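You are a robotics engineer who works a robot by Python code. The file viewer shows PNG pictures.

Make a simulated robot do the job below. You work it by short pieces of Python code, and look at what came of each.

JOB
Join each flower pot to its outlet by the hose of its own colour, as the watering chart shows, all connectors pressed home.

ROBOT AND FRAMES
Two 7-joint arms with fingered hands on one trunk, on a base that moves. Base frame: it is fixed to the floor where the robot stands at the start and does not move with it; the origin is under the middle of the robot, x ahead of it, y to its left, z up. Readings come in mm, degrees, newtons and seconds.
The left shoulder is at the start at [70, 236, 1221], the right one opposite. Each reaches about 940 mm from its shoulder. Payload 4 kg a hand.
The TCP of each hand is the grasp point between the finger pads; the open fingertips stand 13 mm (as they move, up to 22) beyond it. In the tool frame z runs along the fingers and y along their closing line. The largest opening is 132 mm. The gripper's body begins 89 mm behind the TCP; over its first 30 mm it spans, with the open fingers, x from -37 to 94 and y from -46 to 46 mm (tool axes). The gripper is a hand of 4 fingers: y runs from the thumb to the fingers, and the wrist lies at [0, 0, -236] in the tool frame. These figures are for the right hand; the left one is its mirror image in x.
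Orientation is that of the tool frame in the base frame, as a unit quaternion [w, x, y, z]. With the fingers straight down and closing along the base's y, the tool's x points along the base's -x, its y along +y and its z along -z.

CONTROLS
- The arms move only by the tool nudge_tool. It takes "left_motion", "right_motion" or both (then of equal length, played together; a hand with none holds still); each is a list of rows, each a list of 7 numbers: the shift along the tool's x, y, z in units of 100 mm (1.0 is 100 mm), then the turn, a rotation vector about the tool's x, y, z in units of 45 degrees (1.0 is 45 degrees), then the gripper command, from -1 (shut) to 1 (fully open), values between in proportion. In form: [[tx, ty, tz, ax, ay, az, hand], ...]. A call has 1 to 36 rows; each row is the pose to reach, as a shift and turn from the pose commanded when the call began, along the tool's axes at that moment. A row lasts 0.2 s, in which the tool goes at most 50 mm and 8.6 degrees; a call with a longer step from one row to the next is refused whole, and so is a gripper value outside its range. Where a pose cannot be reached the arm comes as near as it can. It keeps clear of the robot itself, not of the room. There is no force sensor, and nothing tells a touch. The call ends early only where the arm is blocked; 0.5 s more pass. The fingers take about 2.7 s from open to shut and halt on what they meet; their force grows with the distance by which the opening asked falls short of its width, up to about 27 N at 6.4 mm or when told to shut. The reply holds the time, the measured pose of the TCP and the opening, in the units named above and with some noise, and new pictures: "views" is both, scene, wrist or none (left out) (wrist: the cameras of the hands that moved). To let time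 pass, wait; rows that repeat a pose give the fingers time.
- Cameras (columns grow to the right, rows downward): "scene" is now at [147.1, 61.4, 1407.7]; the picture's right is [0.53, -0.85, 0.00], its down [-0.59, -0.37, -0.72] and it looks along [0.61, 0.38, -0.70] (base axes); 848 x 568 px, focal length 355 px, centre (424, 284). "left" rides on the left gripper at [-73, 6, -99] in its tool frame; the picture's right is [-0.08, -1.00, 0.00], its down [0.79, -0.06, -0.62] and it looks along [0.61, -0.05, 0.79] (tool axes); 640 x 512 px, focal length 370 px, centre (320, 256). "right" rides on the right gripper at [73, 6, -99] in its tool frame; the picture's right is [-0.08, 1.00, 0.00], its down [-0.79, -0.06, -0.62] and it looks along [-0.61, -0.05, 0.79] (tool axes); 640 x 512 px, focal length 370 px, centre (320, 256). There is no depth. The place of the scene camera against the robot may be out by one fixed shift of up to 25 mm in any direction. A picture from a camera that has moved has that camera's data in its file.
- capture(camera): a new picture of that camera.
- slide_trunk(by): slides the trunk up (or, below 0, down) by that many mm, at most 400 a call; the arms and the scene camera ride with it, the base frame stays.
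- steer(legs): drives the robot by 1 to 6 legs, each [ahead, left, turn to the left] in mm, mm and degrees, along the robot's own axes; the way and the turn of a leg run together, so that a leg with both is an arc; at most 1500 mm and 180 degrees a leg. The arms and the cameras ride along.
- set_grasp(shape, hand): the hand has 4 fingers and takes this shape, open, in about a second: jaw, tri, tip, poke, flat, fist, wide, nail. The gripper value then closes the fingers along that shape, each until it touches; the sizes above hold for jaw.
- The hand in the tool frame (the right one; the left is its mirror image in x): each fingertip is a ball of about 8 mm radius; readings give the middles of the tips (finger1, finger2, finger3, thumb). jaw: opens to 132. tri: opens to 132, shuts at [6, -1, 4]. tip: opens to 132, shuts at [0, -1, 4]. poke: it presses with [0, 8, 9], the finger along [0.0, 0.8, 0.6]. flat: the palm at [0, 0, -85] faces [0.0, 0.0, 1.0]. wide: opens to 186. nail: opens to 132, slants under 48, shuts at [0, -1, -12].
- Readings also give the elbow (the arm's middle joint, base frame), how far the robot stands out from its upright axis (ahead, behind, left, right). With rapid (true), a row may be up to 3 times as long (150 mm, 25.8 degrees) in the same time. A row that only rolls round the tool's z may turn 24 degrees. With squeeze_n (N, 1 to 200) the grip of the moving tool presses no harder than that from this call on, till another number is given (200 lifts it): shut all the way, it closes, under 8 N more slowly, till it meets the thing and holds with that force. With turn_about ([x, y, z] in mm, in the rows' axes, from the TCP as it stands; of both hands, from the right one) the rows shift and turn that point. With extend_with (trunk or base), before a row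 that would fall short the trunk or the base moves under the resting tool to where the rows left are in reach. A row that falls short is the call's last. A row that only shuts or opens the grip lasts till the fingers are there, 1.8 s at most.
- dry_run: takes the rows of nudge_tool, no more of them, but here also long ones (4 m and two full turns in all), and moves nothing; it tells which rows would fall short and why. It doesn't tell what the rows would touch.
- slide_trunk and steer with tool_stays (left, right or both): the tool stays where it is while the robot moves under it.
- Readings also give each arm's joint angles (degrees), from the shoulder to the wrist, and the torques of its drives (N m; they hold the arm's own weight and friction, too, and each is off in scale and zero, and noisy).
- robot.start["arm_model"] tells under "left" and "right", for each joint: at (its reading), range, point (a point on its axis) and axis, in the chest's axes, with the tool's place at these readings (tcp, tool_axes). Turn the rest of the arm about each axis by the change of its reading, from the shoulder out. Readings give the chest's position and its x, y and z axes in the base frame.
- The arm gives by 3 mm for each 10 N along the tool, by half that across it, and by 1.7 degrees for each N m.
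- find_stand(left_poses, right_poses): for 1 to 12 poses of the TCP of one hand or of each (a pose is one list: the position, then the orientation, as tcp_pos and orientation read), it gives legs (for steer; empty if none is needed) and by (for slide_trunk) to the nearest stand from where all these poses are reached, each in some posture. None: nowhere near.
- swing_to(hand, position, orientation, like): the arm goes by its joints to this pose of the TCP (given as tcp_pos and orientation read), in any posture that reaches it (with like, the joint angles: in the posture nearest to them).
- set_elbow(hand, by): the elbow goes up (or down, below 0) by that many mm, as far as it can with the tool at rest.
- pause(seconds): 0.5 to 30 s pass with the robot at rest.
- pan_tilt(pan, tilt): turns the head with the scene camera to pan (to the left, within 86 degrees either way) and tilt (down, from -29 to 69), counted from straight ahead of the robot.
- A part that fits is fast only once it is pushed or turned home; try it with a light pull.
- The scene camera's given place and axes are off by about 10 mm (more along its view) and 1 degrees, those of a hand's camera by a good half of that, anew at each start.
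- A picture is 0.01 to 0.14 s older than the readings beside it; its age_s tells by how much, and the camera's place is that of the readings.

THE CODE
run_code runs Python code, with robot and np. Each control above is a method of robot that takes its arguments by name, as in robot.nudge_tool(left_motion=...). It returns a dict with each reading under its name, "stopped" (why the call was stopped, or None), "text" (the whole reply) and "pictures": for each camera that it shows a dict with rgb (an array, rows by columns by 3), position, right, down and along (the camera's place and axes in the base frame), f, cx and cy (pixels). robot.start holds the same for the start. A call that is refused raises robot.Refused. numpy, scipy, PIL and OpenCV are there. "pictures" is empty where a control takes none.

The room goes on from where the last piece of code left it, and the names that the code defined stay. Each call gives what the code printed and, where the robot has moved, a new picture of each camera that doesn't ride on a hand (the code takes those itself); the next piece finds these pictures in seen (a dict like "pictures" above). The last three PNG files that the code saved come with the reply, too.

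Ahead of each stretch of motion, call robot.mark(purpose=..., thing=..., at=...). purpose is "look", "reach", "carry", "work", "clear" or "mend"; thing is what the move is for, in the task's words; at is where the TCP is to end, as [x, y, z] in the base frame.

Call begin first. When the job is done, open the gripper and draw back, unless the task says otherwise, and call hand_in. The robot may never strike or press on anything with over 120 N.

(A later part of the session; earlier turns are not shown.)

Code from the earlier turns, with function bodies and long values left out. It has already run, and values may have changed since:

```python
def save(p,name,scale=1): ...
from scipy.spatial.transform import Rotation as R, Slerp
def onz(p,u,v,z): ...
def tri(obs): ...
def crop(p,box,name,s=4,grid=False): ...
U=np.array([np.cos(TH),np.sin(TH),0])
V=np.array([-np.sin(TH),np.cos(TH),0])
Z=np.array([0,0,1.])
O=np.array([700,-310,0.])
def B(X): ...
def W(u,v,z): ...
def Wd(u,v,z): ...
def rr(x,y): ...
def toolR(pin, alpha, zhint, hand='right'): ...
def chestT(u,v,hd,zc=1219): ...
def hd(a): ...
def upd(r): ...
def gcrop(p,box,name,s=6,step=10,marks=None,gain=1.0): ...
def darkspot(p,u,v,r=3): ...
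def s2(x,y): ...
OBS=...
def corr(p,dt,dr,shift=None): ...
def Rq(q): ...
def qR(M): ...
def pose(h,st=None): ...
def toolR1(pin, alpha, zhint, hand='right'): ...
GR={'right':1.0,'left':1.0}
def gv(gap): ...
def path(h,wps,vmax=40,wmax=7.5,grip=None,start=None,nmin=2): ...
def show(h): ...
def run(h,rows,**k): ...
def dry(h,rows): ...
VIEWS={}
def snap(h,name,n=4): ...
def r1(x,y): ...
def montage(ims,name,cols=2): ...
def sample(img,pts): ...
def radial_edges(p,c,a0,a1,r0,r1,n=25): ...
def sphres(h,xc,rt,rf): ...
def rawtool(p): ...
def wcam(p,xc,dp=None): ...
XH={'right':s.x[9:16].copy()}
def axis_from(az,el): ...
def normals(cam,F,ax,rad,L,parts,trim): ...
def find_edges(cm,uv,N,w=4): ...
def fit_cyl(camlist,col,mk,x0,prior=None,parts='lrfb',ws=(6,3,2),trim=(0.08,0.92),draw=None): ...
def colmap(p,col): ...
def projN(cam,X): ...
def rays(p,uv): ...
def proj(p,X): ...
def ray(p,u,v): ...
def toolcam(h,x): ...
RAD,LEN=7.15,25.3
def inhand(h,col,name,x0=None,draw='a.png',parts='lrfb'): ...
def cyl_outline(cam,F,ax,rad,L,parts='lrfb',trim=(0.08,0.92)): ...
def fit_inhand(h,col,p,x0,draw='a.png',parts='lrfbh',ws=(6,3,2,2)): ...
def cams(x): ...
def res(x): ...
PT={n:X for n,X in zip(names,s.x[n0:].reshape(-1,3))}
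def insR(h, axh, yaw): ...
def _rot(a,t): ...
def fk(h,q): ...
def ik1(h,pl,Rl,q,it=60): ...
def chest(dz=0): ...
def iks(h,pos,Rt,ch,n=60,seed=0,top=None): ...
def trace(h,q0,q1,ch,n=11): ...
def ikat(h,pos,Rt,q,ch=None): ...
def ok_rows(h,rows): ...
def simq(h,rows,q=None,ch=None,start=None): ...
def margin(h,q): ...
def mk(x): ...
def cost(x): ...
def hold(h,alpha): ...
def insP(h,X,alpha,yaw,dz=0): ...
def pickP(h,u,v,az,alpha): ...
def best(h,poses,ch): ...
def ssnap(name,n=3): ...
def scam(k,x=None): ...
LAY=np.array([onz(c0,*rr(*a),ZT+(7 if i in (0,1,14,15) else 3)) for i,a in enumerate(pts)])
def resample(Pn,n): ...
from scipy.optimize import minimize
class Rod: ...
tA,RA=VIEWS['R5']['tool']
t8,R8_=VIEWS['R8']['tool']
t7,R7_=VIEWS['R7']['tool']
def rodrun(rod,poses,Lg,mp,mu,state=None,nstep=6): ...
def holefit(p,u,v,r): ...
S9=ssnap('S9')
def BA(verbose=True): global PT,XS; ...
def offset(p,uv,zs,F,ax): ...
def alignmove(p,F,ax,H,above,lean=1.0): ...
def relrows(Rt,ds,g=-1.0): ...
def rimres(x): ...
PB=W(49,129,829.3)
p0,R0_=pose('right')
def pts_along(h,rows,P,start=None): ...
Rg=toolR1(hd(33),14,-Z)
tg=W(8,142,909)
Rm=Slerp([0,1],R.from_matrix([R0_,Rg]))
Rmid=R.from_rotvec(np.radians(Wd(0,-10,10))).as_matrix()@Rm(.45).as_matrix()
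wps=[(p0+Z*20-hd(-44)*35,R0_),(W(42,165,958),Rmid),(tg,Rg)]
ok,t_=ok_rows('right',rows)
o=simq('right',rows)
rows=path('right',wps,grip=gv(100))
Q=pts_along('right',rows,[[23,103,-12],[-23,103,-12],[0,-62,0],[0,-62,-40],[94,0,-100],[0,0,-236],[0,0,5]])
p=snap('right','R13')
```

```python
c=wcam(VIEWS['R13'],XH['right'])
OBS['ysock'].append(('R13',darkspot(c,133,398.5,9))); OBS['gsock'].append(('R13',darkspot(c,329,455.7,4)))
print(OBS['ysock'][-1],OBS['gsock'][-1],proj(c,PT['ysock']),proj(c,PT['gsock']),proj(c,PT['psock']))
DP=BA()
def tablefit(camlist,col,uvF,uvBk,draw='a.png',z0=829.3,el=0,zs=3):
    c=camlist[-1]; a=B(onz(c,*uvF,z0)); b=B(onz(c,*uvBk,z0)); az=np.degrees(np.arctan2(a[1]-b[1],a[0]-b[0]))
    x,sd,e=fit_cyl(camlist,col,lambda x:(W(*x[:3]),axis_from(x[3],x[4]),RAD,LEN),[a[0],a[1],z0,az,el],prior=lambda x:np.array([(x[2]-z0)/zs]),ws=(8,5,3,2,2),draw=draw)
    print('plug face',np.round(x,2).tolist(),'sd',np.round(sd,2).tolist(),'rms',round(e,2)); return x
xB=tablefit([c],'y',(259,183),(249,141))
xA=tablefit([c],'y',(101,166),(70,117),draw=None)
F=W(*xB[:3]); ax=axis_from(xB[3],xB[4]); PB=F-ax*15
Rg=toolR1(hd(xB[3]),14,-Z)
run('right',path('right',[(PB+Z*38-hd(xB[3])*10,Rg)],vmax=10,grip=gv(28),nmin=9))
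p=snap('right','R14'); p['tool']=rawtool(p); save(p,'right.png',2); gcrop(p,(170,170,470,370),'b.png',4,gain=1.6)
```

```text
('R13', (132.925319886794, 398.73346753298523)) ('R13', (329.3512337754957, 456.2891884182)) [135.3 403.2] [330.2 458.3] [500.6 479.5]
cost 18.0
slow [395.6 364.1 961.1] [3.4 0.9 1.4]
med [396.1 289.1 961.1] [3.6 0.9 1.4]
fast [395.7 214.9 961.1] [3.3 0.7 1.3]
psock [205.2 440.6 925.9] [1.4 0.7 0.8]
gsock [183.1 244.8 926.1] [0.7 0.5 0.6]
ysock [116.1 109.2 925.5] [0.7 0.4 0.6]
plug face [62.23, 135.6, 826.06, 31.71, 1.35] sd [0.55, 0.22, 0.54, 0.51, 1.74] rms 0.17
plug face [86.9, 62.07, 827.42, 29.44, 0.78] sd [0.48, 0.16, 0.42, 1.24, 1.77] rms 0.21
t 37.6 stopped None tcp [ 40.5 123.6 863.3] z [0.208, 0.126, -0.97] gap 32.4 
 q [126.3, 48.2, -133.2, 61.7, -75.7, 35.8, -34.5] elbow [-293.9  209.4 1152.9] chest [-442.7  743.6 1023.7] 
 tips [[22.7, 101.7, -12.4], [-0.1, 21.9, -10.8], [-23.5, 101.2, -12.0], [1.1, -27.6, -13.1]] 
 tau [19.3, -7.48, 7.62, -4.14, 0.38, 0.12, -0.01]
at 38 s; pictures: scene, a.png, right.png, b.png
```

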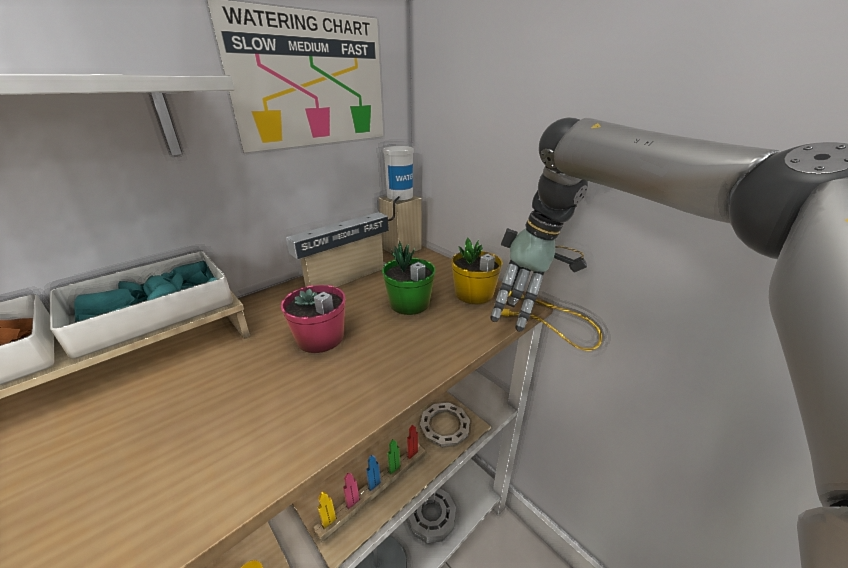

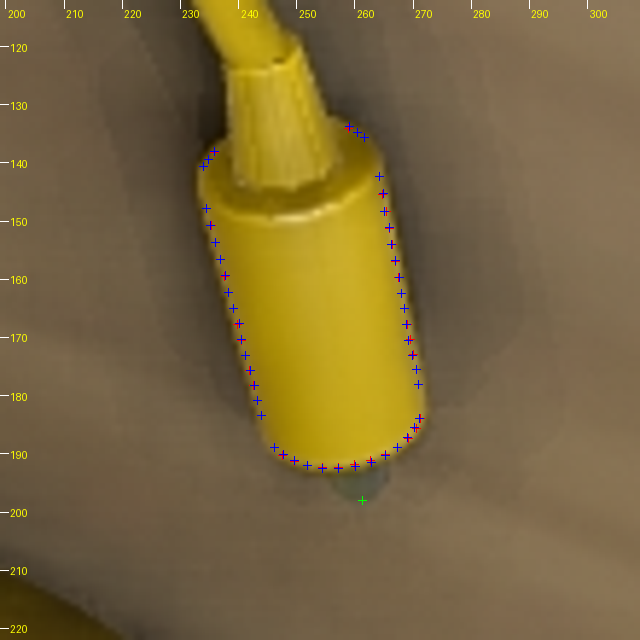

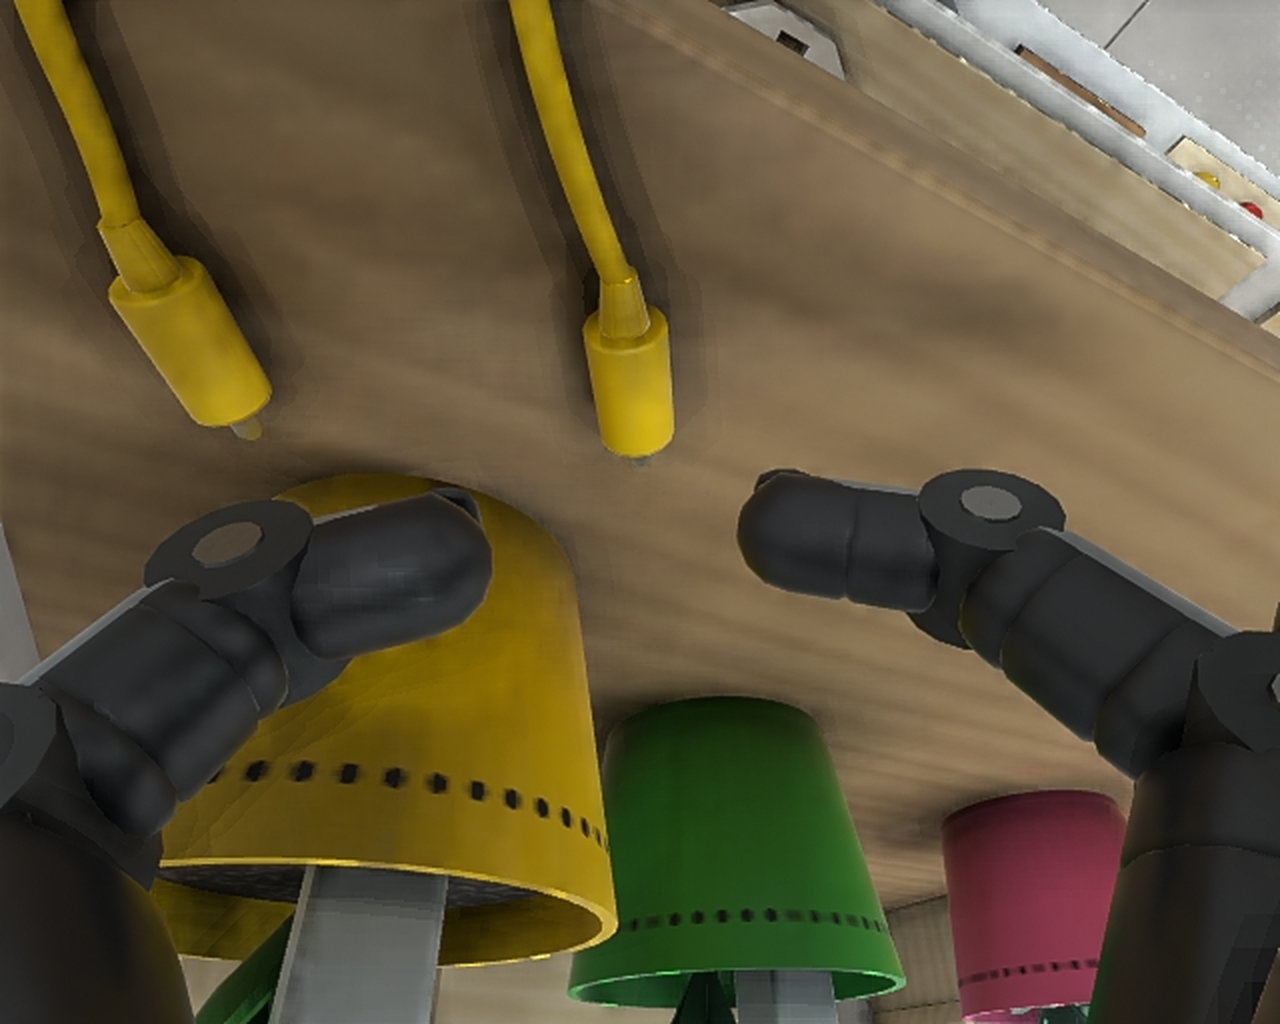

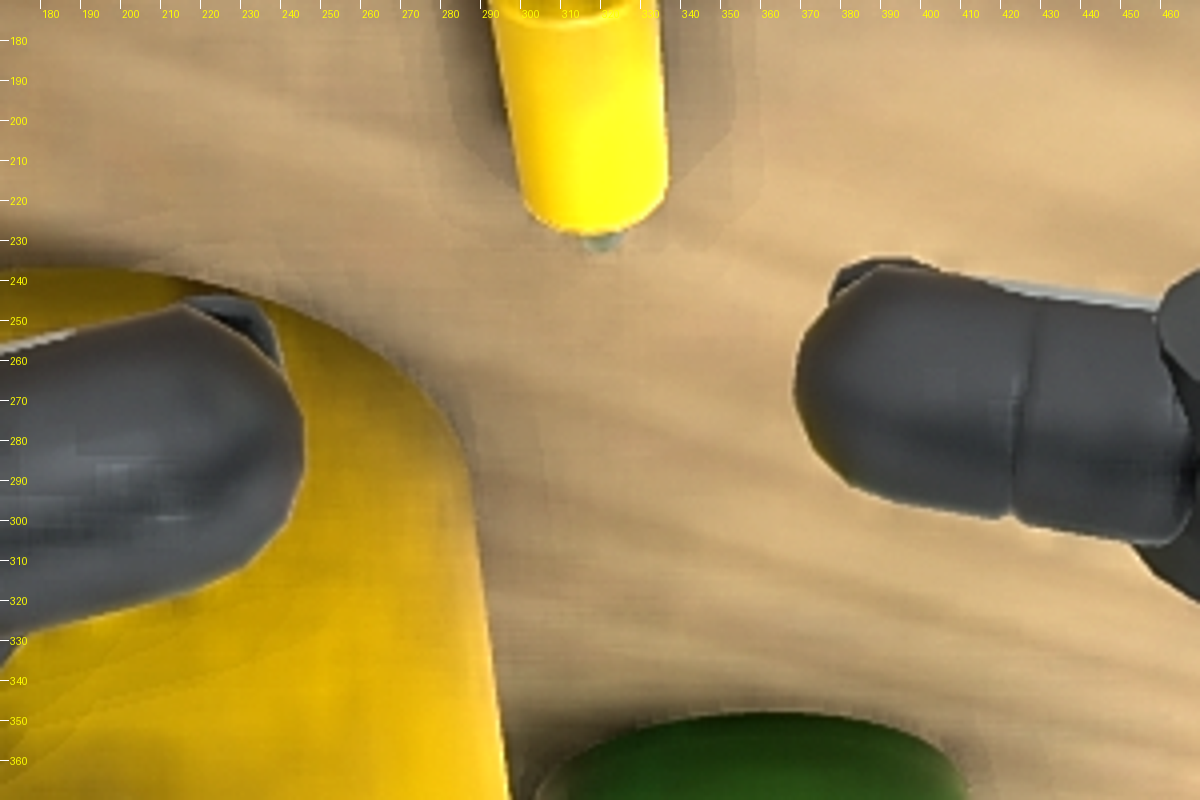

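```python
c13=wcam(VIEWS['R13'],XH['right']); c14=wcam(VIEWS['R14'],XH['right'])
x,sd,e=fit_cyl([c13,c14],'y',lambda x:(W(*x[:3]),axis_from(x[3],x[4]),x[5],x[6]),list(xB)+[RAD,LEN],ws=(6,3,2,2),draw='a.png'); print(np.round(x,2).tolist(),np.round(sd,2).tolist(),e)
x,sd,e=fit_cyl([c13,c14],'y',lambda x:(W(*x[:3]),axis_from(x[3],x[4]),x[5],x[6]),list(xA)+[RAD,LEN],ws=(6,3,2,2)); print(np.round(x,2).tolist(),np.round(sd,2).tolist(),e)
xB=tablefit([c14],'y',(318,217),(313,163),draw=None,z0=827.5,zs=5)
print(robot.dry_run(right_motion=[[0,0,0,0,0,0,gv(24)]])['text'])
```

```text
[62.95, 135.74, 825.49, 31.36, 1.12, 7.2, 25.71] [0.25, 0.12, 0.36, 0.25, 1.31, 0.03, 0.26] 0.21959616394990789
[84.89, 61.8, 828.94, 24.53, -5.73, 6.97, 26.09] [0.91, 0.23, 0.85, 1.3, 1.71, 0.06, 0.4] 0.47094914950386935
plug face [61.86, 135.13, 826.85, 31.29, 1.54] sd [0.33, 0.18, 0.29, 0.24, 1.07] rms 0.16
every row is in reach
right fingertips at the last pose, as now bent (base frame): [[604.0, -135.0, 870.0], [680.0, -169.0, 875.0], [632.0, -101.0, 882.0], [717.0, -200.0, 877.0]]
at 38 s; pictures: scene, a.png
```

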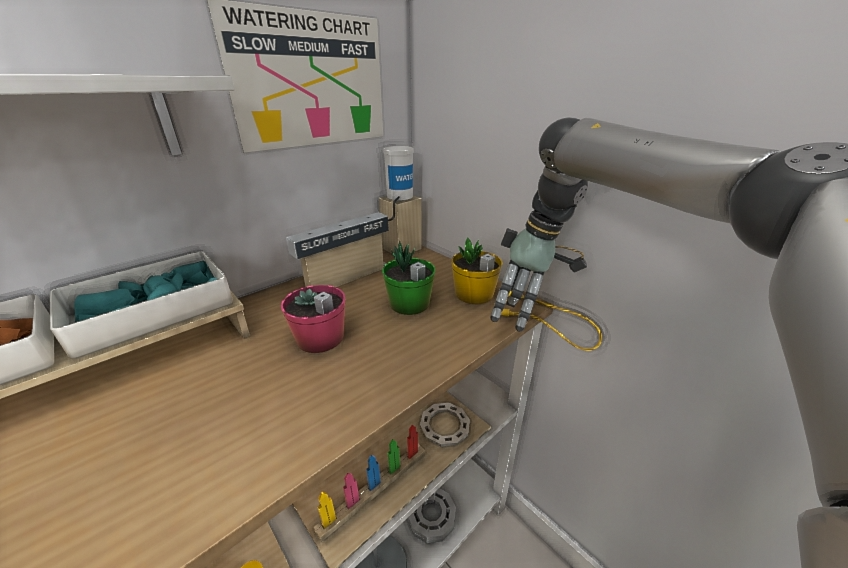

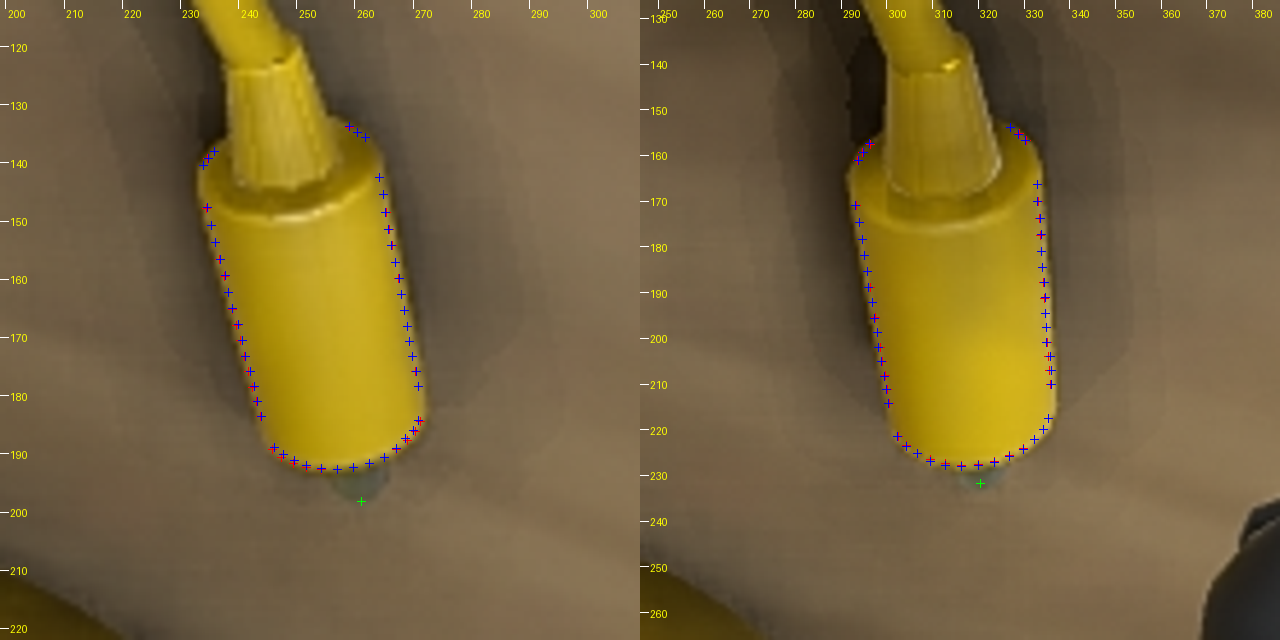

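```python
PIN0=np.array([0,-1.5,-12.]); ZT=819.5
F=W(62.0,135.2,826.6); ax=axis_from(31.3,1.2); PB=F-ax*14.5
Rg=toolR1(hd(31.3),11,-Z); pg=PB*[1,1,0]+Z*828.2-Rg@PIN0; print(B(pg))
Q=np.array([B(pg+Rg@q) for q in np.array([[23,101,-12.4],[-23,101,-12.4],[-37,-46,-89],[-37,0,-95],[-13,-62,-45]])]); print(Q,np.linalg.norm(Q[:,:2]-[146,108.5],axis=1))
GR['right']=gv(28)
run('right',path('right',[(pg+Z*10,Rg),(pg,Rg)],vmax=14,start=VIEWS['R14']['tool'],grip=gv(25)))
p=snap('right','R15'); p['tool']=rawtool(p); save(p,'right.png',2)
xh,Fh,axh=fit_inhand('right','y',p,[-14,-1.5,-7.5,10,0],parts='lrfb',ws=(8,5,3,2))
```

```text
[ 50.8 130.1 816.4]
[[-23.  203.5 824.2]
 [ 15.6 226.9 833. ]
 [ 91.2 100.9 910.8]
 [ 66.3 139.6 916.7]
 [ 86.6  79.3 863.1]] [193.9 176.2  55.3  85.5  66.2]
t 39.1 stopped None tcp [ 51.2 130.5 817.4] z [0.167, 0.104, -0.98] gap 25.0 
 q [120.6, 46.7, -132.1, 61.8, -72.5, 33.2, -31.7] elbow [-274.6  210.4 1137.1] chest [-442.9  743.8 1023.7] 
 tips [[22.7, 101.7, -12.4], [0.0, 19.9, -11.3], [-22.9, 102.1, -10.9], [-0.4, -23.3, -12.0]] 
 tau [18.55, -5.86, 7.05, -3.71, 0.29, 0.05, -0.06]
in hand: F,alpha,beta [-11.31, -1.05, -8.44, 13.13, -0.21] sd [0.24, 0.05, 0.2, 0.58, 0.18] rms 0.31 | pinch 11.8 behind face, axis offset [0.2, 0.5, 0.88] pin tip [-21.05, -1.08, -6.17]
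at 39 s; pictures: scene, right.png, a.png
```

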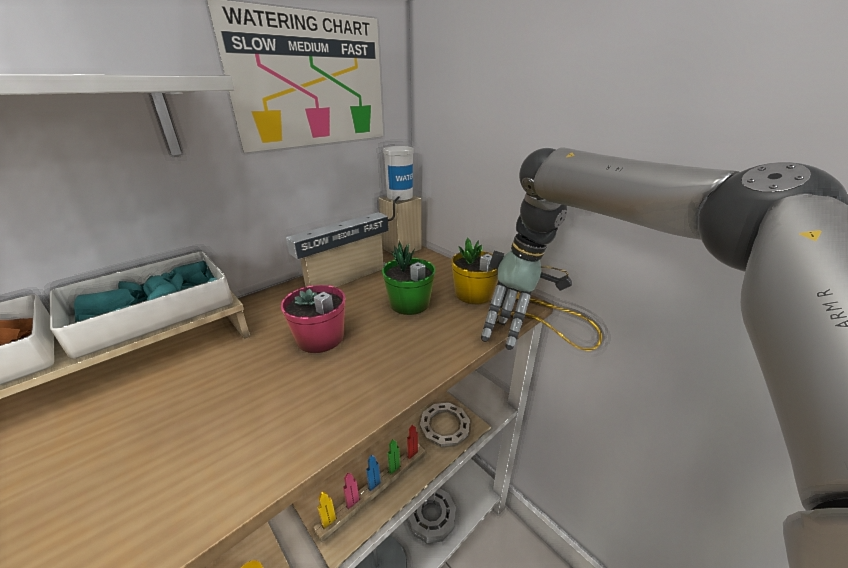

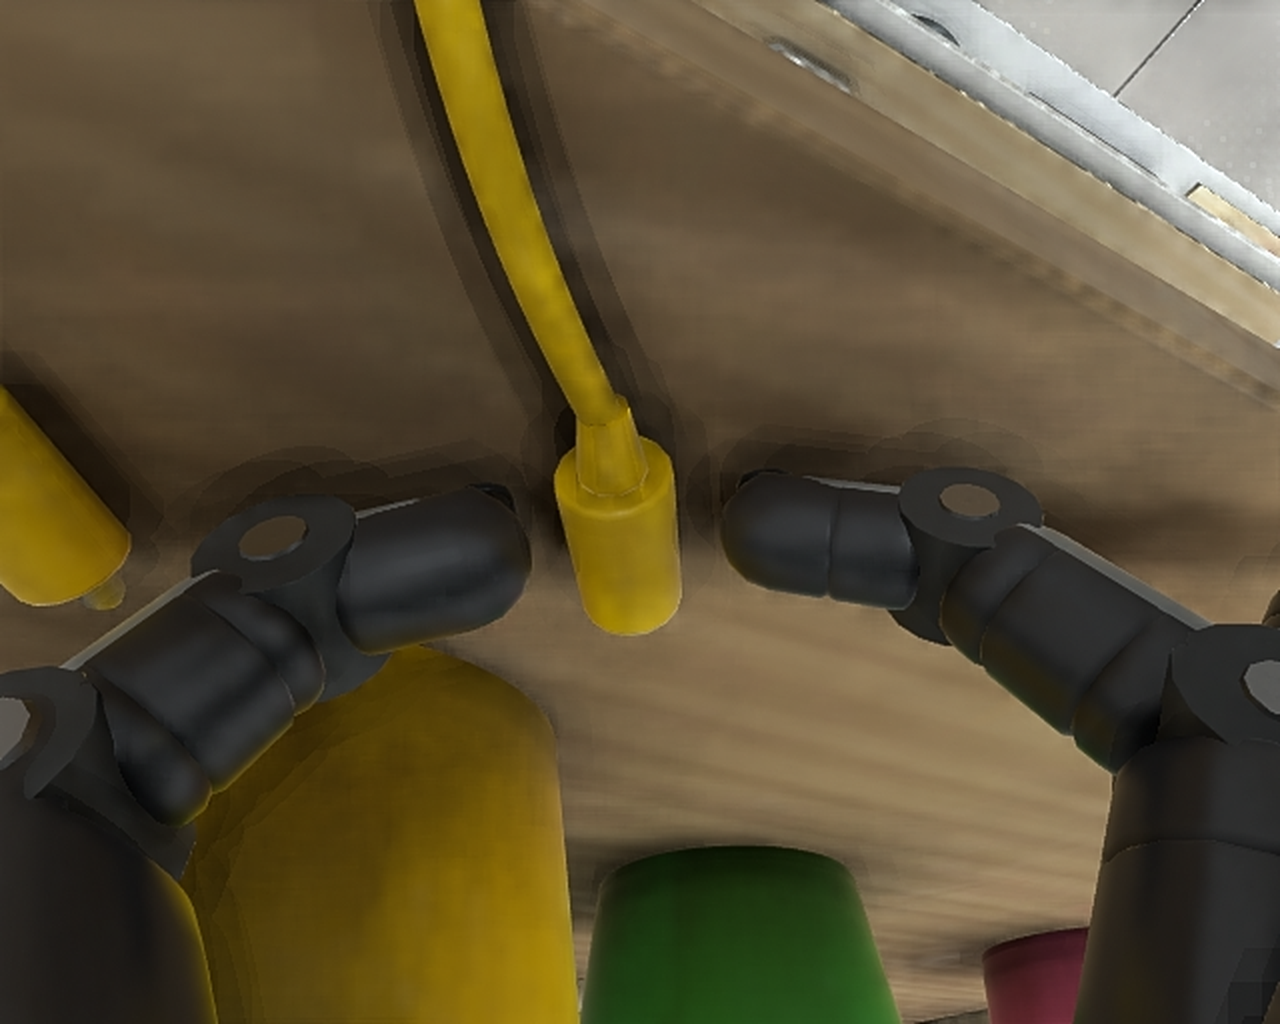

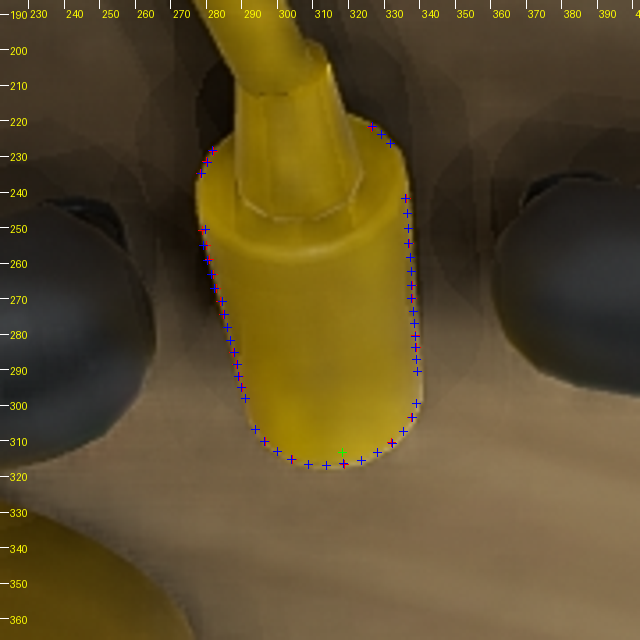

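```python
t,Rt=p['tool']; d=-hd(31.3)*2.0-Z*0.4
rows=relrows(Rt,[d],gv(25))+relrows(Rt,[d],-1.0)
run('right',rows,squeeze_n=8)
p=snap('right','R16',2); p['tool']=rawtool(p)
xh,Fh,axh=fit_inhand('right','y',p,xh+[-2,0,0,0,0],ws=(8,5,3,2)); gcrop(p,(220,190,400,340),'b.png',7,gain=2)
```

```text
t 40.0 stopped None tcp [ 49.7 128.2 817.2] z [0.167, 0.104, -0.98] gap 15.1 
 q [120.6, 46.9, -132.1, 61.9, -72.6, 33.1, -31.8] elbow [-273.6  210.2 1133.9] chest [-442.8  743.7 1023.7] 
 tips [[22.7, 101.7, -12.4], [0.0, 13.9, -11.7], [-22.9, 102.1, -10.9], [0.2, -17.9, -11.7]] 
 tau [18.84, -6.08, 6.76, -4.01, 0.13, 0.23, -0.09]
in hand: F,alpha,beta [-13.21, -1.64, -9.22, 10.88, -0.68] sd [0.27, 0.04, 0.2, 0.66, 0.13] rms 0.17 | pinch 13.5 behind face, axis offset [0.04, 0.02, 0.23] pin tip [-23.03, -1.76, -7.33]
at 40 s; pictures: scene, a.png, b.png
```

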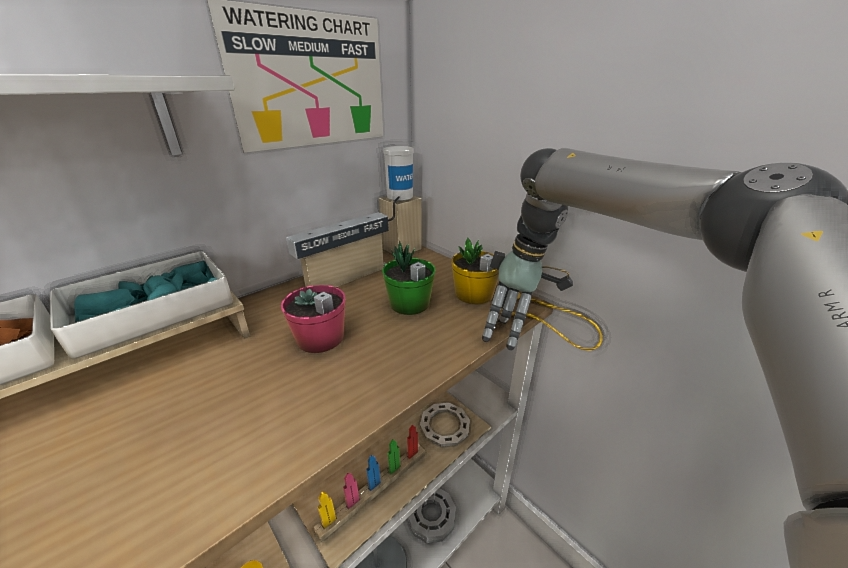

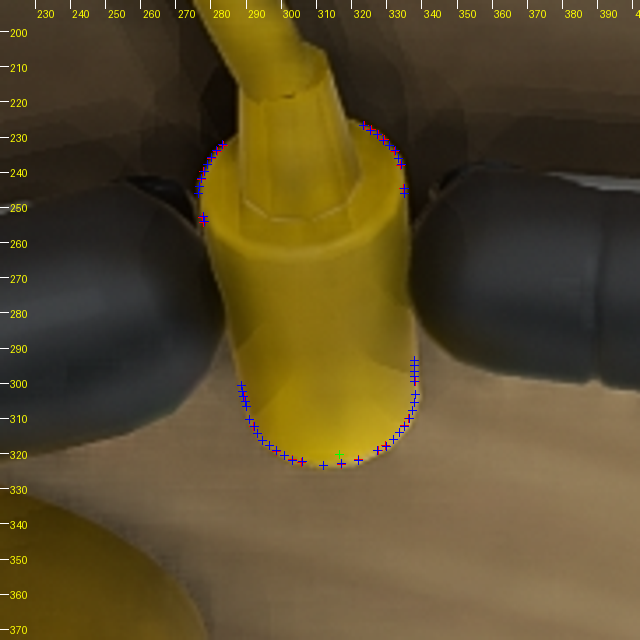

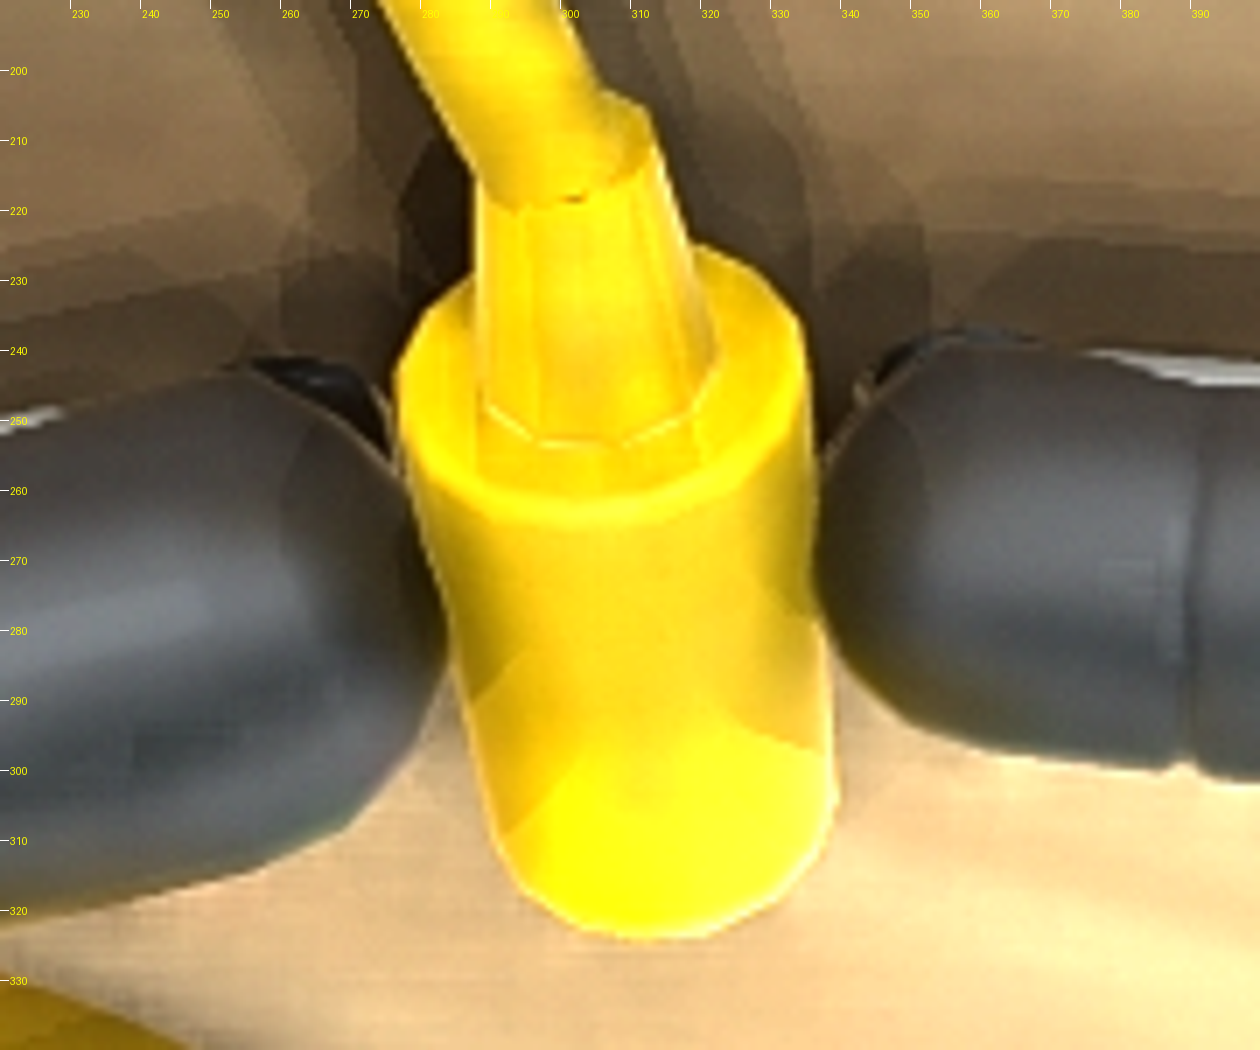

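```python
p=snap('right','R17',2); p['tool']=rawtool(p)
xh,Fh,axh=fit_inhand('right','y',p,xh,ws=(5,3,2)); gcrop(p,(220,190,400,340),'b.png',7,gain=1.6)
```

```text
in hand: F,alpha,beta [-13.08, -1.87, -8.97, 11.46, -0.88] sd [0.32, 0.04, 0.24, 0.74, 0.14] rms 0.26 | pinch 13.4 behind face, axis offset [0.08, -0.16, 0.37] pin tip [-22.88, -2.02, -6.98]
at 40 s; pictures: a.png, b.png
```

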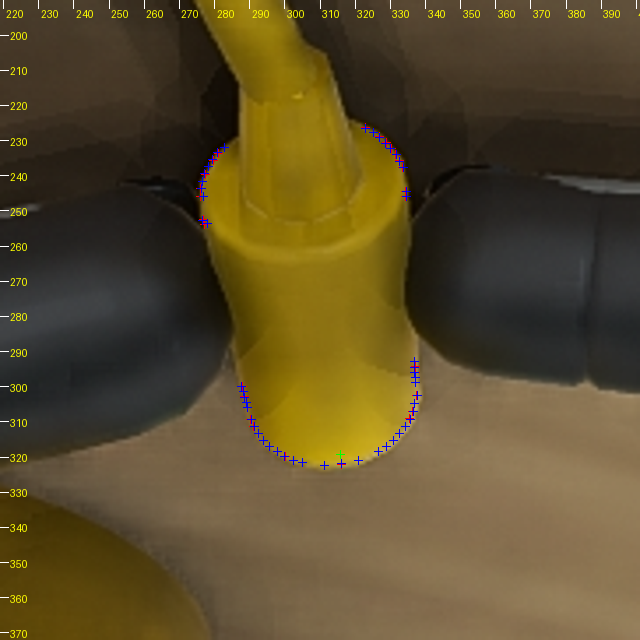

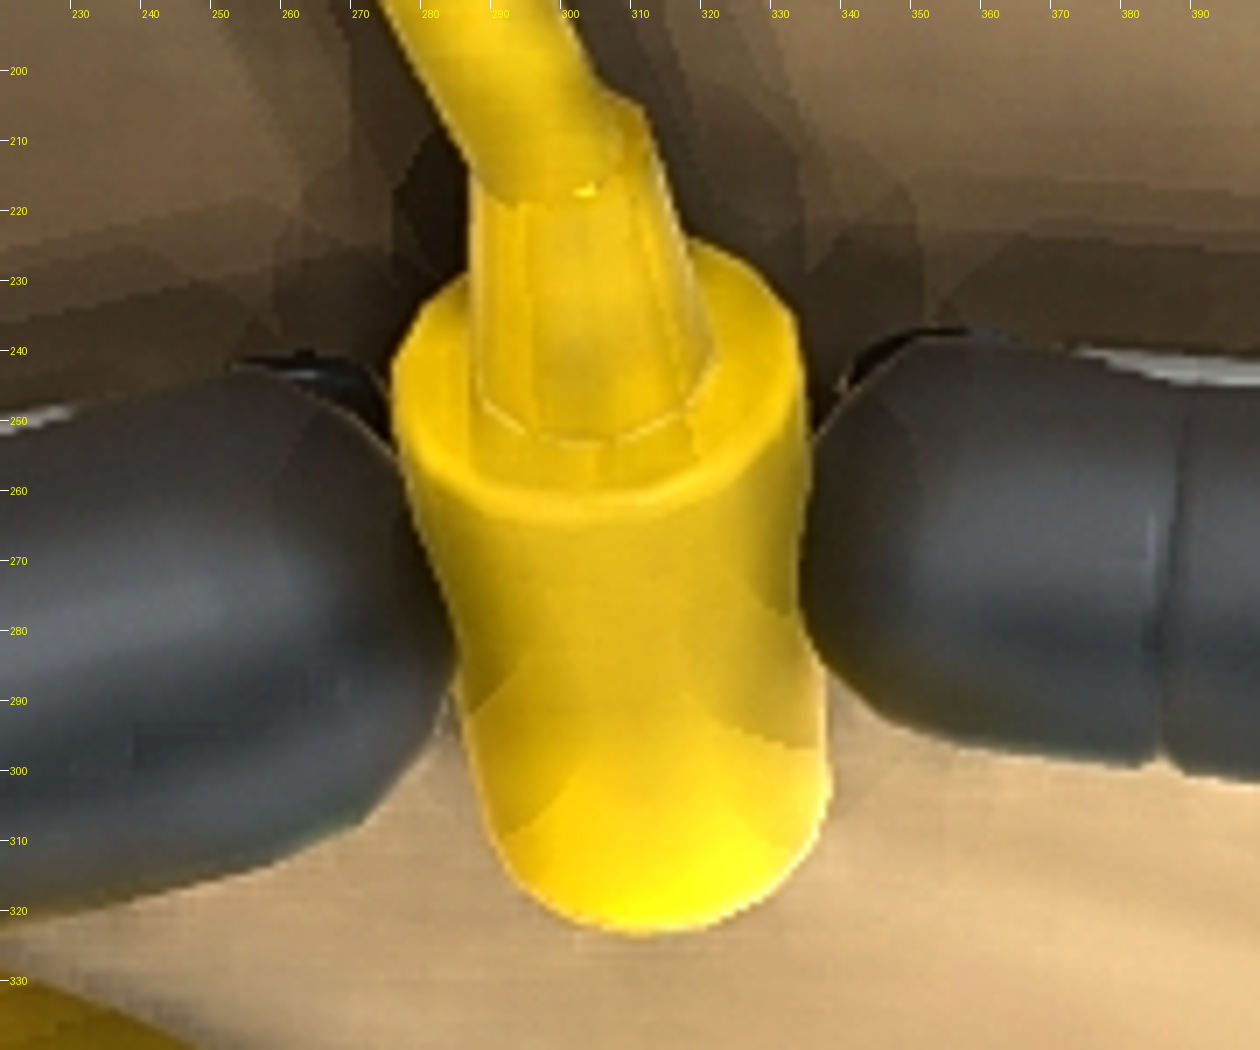

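```python
POTS=[(146,108.5),(213,245),(235,440)]
class Rod2(Rod):
    def solve(s,Rt,pt,Lg,mp,fric=0,Xold=None,th=None,table=True):
        w=np.r_[np.full(s.n+1,s.l),mp,0]; K=Lg**3/s.l; rad=np.r_[np.full(s.n+1,3.),7,2.5]; M3=np.column_stack([U,V,Z])
        def contact(X):
            Xb=(X-O)@M3; G=np.zeros_like(X); E=0
            pz=ZT+rad-Xb[:,2]; pu=Xb[:,0]+rad; pen=np.clip(np.minimum(pz,pu),0,None); top=pz<=pu; E+=30*(pen**2).sum(); G[:,2]-=60*pen*top; G[:,0]+=60*pen*~top; Nn=60*pen*top
            pw=np.clip(14+rad-Xb[:,1],0,None); E+=30*(pw**2).sum(); G[:,1]-=60*pw
            for c in POTS:
                d=Xb[:,:2]-c; r_=np.linalg.norm(d,axis=1); ps=42+13*(Xb[:,2]-ZT)/84+rad-r_; pt_=903+rad-Xb[:,2]; pen=np.clip(np.minimum(ps,pt_),0,None); pen[:2]=0; side=ps<pt_
                E+=30*(pen**2).sum(); G[:,:2]-=(60*pen*side/r_)[:,None]*d; G[:,2]+=60*pen*side*13/84-60*pen*~side; Nn=Nn+60*pen*~side
            return E,G@M3.T,Nn
        def f(v):
            th=v.reshape(-1,3); X,Fr=s.shape(th,Rt,pt); E,G,_=contact(X); G[:,2]+=w; E+=.5*K*(th**2).sum()+w@(X[:,2]-800)
            if Xold is not None:
                d=(X-Xold[0])*[1,1,0]; nn=np.sqrt((d**2).sum(1)+1); E+=(fric*Xold[1]*nn).sum(); G+=(fric*Xold[1]/nn)[:,None]*d
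            Fs=np.cumsum(G[::-1],0)[::-1]; Ms=np.cumsum(np.cross(X,G)[::-1],0)[::-1]; T=Ms[1:s.n+2]-np.cross(X[:s.n+1],Fs[1:s.n+2]); Tl=np.einsum('nji,nj->ni',Fr,T)
            Tl=Tl-.5*np.cross(th,Tl)+np.cross(th,np.cross(th,Tl))/6
            return E/K,(K*th+Tl).ravel()/K
        x0=s.th.ravel()
        r=minimize(lambda y:(lambda e:(e[0],e[1]*.02))(f(x0+y*.02)),np.zeros_like(x0),jac=True,method='L-BFGS-B',options=dict(maxiter=200,ftol=1e-12,gtol=1e-6)); s.th=(x0+r.x*.02).reshape(-1,3); X,_=s.shape(s.th,Rt,pt)
        return X,contact(X)[2]
def rodrun(rod,poses,Lg,mp,mu,state=None):
    if state is None: rod.th=np.zeros_like(rod.th); X,Nn=rod.solve(poses[0][1],poses[0][0],Lg,mp)
    else: rod.th=state[0].copy(); X,Nn=state[1:]
    for (pa,Ra),(pb,Rb) in zip(poses[:-1],poses[1:]):
        sl=Slerp([0,1],R.from_matrix([Ra,Rb])); n=max(2,int(np.linalg.norm(pb-pa)/12),int(np.degrees(R.from_matrix(Ra.T@Rb).magnitude())/4))
        for t in np.linspace(0,1,n+1)[1:]: X,Nn=rod.solve(sl(t).as_matrix(),pa+(pb-pa)*t,Lg,mp,mu,(X,Nn))
    return rod.th.copy(),X,Nn
def rodrep(X): return 'end %s tip %s apex %s mid %s'%(B(X[-2]).round(),B(X[-1]).round(),B(X[np.argmax(X[:,2])]).round(),B(X[len(X)//2]).round())
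# virtual grasp of y1 in the first lay, with the present in-hand pose
Rv=toolR1(hd(82),11,-Z); tv=W(105,622,829.3)-Rv@Fh
rodB=Rod2(LAY[::-1][1:-1],Rv,tv,hd(76))
t17,R17=VIEWS['R17']['tool']
rodA=Rod2(LAY[1:-1],RA,tA,hd(82))
for Lg,mp,mu in [(140,60,.5),(150,150,.6)]:
    sA=rodrun(rodA,[(tA,RA),VIEWS['R6']['tool'],(t7,R7_),(t8,R8_),VIEWS['R9']['tool']],Lg,mp,mu); print('first try at hover:',rodrep(sA[1]), proj(S9,sA[1][-2]))
    s0=rodrun(rodB,[(t17,R17)],Lg,mp,mu); print('now',rodrep(s0[1]))
    for yaw in (-44,):
        Ri=insR('right',axh,yaw); pi_=PT['ysock']-Ri@Fh; Rm=Slerp([0,1],R.from_matrix([R17,Ri]))
        for nm,wp in [('direct',[(t17+Z*50,R17),(W(50,150,960),Rm(.6).as_matrix())]),('left 240',[(W(45,170,860),R17),(W(55,240,900),Rm(.3).as_matrix()),(W(70,220,960),Rm(.8).as_matrix())]),('left 320',[(W(45,200,860),R17),(W(65,320,900),Rm(.3).as_matrix()),(W(70,260,960),Rm(.85).as_matrix())])]:
            s1=rodrun(rodB,[(t17,R17)]+wp+[(pi_+Z*35,Ri),(pi_,Ri)],Lg,mp,mu,s0); print('  ',yaw,nm,rodrep(s1[1]))
```

```text
first try at hover: end [ 74. 132. 919.] tip [ 84. 125. 895.] apex [  26.  208. 1099.] mid [  -5.  186. 1080.] [497.4 270.1]
now end [ 48.  45. 848.] tip [ 69.  45. 865.] apex [ 69.  45. 865.] mid [-81.  28. 718.]
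   -44 direct end [160. 161. 856.] tip [154. 158. 830.] apex [ 222.  195. 1052.] mid [ 238.  213. 1015.]
   -44 left 240 end [160. 161. 856.] tip [154. 158. 830.] apex [ 222.  195. 1052.] mid [ 238.  213. 1015.]
   -44 left 320 end [160. 161. 856.] tip [154. 158. 830.] apex [ 222.  195. 1052.] mid [ 238.  213. 1015.]
first try at hover: end [ 62. 139. 915.] tip [ 70. 134. 890.] apex [  23.  202. 1104.] mid [  -8.  179. 1083.] [499.8 275.5]
now end [ 55.  85. 837.] tip [ 79.  92. 847.] apex [ 79.  92. 847.] mid [-86.  17. 741.]
   -44 direct end [171. 156. 854.] tip [167. 153. 828.] apex [ 222.  192. 1054.] mid [ 239.  210. 1018.]
   -44 left 240 end [171. 156. 854.] tip [167. 153. 828.] apex [ 222.  192. 1054.] mid [ 239.  210. 1018.]
   -44 left 320 end [171. 156. 854.] tip [167. 153. 828.] apex [ 222.  192. 1054.] mid [ 239.  210. 1018.]
at 40 s; pictures: none, as the robot has not moved
```

```python
def hold2(h,alpha): a=np.radians(alpha); return np.array([(1 if h=='right' else -1)*np.cos(a),0,np.sin(a)])
def insP2(h,X,alpha,yaw,dz=0):
    a=hold2(h,alpha); Ri=insR(h,a,yaw); return X+Z*dz-Ri@(PIN0+a*14),Ri
# shelf corner and back wall
S17=ssnap('S17',1)
x,e=tri([(scam('S2'),370.5,214.5),(scam('S8'),232,77),(scam('S0'),560.5,80.5)]); print('shelf front right top',B(x),e)
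print('back wall',[B(onz(scam('S2'),*s2(0,428),ZT))],B(onz(wcam(VIEWS['R12'],XH['right']),70,168,ZT)),B(onz(wcam(VIEWS['R12'],XH['right']),185,145,ZT)))
def bestq(h,poses,ch,seeds):
    c,Rc=ch; b=(-99,None)
    for pos,Rt in poses:
        for q0 in seeds:
            q,ok=ik1(h,Rc.T@(pos-c),Rc.T@Rt,np.array(q0,float),30)
            if ok:
                m=min(margin(h,q),82-abs(q[5]),q[3]-15)
                if m>b[0]: b=(m,q,c+Rc@fk(h,q)[2][3])
    return b
SR=[[125,68,-132,113,-26,-63,-141],[115,55,-120,100,-10,-50,-130],[130,45,-125,100,-40,-50,-100]]
SL=[[110,40,-115,60,-30,0,40],[100,50,-100,60,-40,-20,30],[-20,120,10,60,-30,0,40]]
for u,v,h_,dz in [(-443,744,-14.8,0),(-380,700,-30,0),(-360,700,-40,0),(-350,720,-45,0),(-400,660,-30,0),(-370,680,-35,0),(-370,680,-35,60)]:
    ch=chestT(u,v,h_,1024+dz); a=bestq('right',[insP('right',PT['ysock'],11,y,15) for y in (-44,)],ch,SR); b=bestq('left',[insP2('left',PT['fast'],50,y,15) for y in (-50,)],ch,SL)
    print((u,v,h_,dz),'R',round(a[0]),None if a[1] is None else (a[1].round(),B(a[2]).round()),'\n      L',round(b[0]),None if b[1] is None else (b[1].round(),B(b[2]).round()))
```

```text
shelf front right top [ 277.1  483.4 1250.6] [0.9013226872881732, 0.8868408200853776, 1.1611907679503977]
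back wall [array([485.9, 446.4, 819.5])] [494.  125.4 819.5] [435.8  17.5 819.5]
(-443, 744, -14.8, 0) R 21 (array([ 120.,   65., -124.,  108.,  -35.,  -61., -136.]), array([-365.,  163., 1093.])) 
      L -99 None
(-380, 700, -30, 0) R 19 (array([ 113.,   45., -114.,  110.,  -49.,  -63., -119.]), array([-337.,  141., 1117.])) 
      L -99 None
(-360, 700, -40, 0) R 22 (array([ 112.,   33., -114.,  105.,  -42.,  -60., -122.]), array([-346.,  162., 1127.])) 
      L -99 None
(-350, 720, -45, 0) R 26 (array([ 113.,   28., -117.,  101.,  -34.,  -56., -127.]), array([-359.,  193., 1134.])) 
      L 0 (array([ 110.,   -4., -145.,   15.,  -44.,   42.,   44.]), array([  69.,  573., 1120.]))
(-400, 660, -30, 0) R 22 (array([ 120.,   31., -123.,  108.,  -62.,  -59.,  -94.]), array([-298.,  147., 1167.])) 
      L -99 None
(-370, 680, -35, 0) R 22 (array([ 122.,   30., -125.,  109.,  -53.,  -58., -101.]), array([-312.,  164., 1174.])) 
      L -99 None
(-370, 680, -35, 60) R 17 (array([ 115.,   30., -128.,  108.,  -45.,  -65., -105.]), array([-298.,  156., 1200.])) 
      L -99 None
at 40 s; pictures: none, as the robot has not moved
```

```python
for u,v,h_,dz in [(-350,650,-45,0),(-350,620,-45,0),(-350,650,-55,0),(-340,670,-60,0),(-350,620,-55,0),(-350,650,-55,50),(-380,600,-45,0)]:
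    ch=chestT(u,v,h_,1024+dz); print((u,v,h_,dz))
    for h,ps,sd_ in (('right',[insP('right',PT['ysock'],11,y,15) for y in (-38,)],SR),('left',[insP2('left',PT['fast'],45,y,15) for y in (-45,)],SL)):
        print('   ',h,[(q.round().astype(int).tolist(),B(e).round().astype(int).tolist(),round(m)) for q,e,m in iks(h,*ps[0],ch,25) if m>12 and abs(q[5])<72][:4])
```

```text
(-350, 650, -45, 0)
    right [([34, -1, -31, 109, 35, -62, 78], [-300, 298, 752], 22), ([45, 18, -46, 110, 20, -68, 116], [-352, 192, 803], 34), ([55, 27, -55, 110, 5, -69, 142], [-373, 146, 853], 30), ([93, 34, -92, 109, -32, -64, -149], [-375, 99, 1041], 23)]
    left [([106, 24, -86, 53, -67, -15, 25], [165, 623, 1121], 17)]
(-350, 620, -45, 0)
    right [([35, -2, -37, 111, 48, -62, 71], [-293, 272, 754], 21), ([45, 14, -50, 111, 40, -69, 99], [-331, 182, 794], 33), ([97, 30, -93, 111, -44, -67, -135], [-352, 78, 1060], 33)]
    left [([105, 30, -81, 61, -71, -19, 26], [181, 624, 1110], 13)]
(-350, 650, -55, 0)
    right [([37, -9, -36, 100, 26, -58, 86], [-318, 314, 768], 14), ([50, 8, -51, 101, 13, -63, 122], [-366, 215, 817], 31), ([103, 18, -104, 100, -28, -56, -140], [-382, 140, 1095], 32)]
    left []
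(-340, 670, -60, 0)
    right [([50, 3, -48, 96, 7, -59, 122], [-368, 254, 815], 26), ([104, 14, -106, 95, -23, -51, -143], [-392, 175, 1101], 29)]
    left []
(-350, 620, -55, 0)
    right [([37, -9, -42, 102, 36, -60, 81], [-315, 291, 767], 14), ([48, 4, -53, 103, 26, -65, 109], [-351, 207, 803], 27), ([60, 14, -64, 104, 8, -68, 141], [-377, 147, 863], 31), ([95, 18, -93, 103, -32, -63, -148], [-377, 105, 1050], 24)]
    left []
(-350, 650, -55, 50)
    right [([31, -9, -35, 99, 25, -52, 84], [-333, 340, 796], 14), ([49, 12, -58, 100, 18, -59, 125], [-386, 209, 861], 35), ([61, 18, -70, 100, 10, -61, 147], [-400, 165, 919], 25), ([109, 13, -119, 99, -21, -57, -131], [-358, 158, 1171], 28)]
    left [([98, 44, -77, 71, -71, -26, 29], [212, 634, 1120], 13)]
(-380, 600, -45, 0)
    right [([38, -5, -41, 105, 52, -60, 70], [-301, 259, 766], 18), ([47, 8, -53, 106, 47, -67, 92], [-327, 181, 800], 31), ([101, 22, -97, 106, -49, -66, -125], [-341, 80, 1084], 35)]
    left [([102, 31, -76, 57, -71, -21, 19], [157, 612, 1099], 13)]
at 40 s; pictures: none, as the robot has not moved
```

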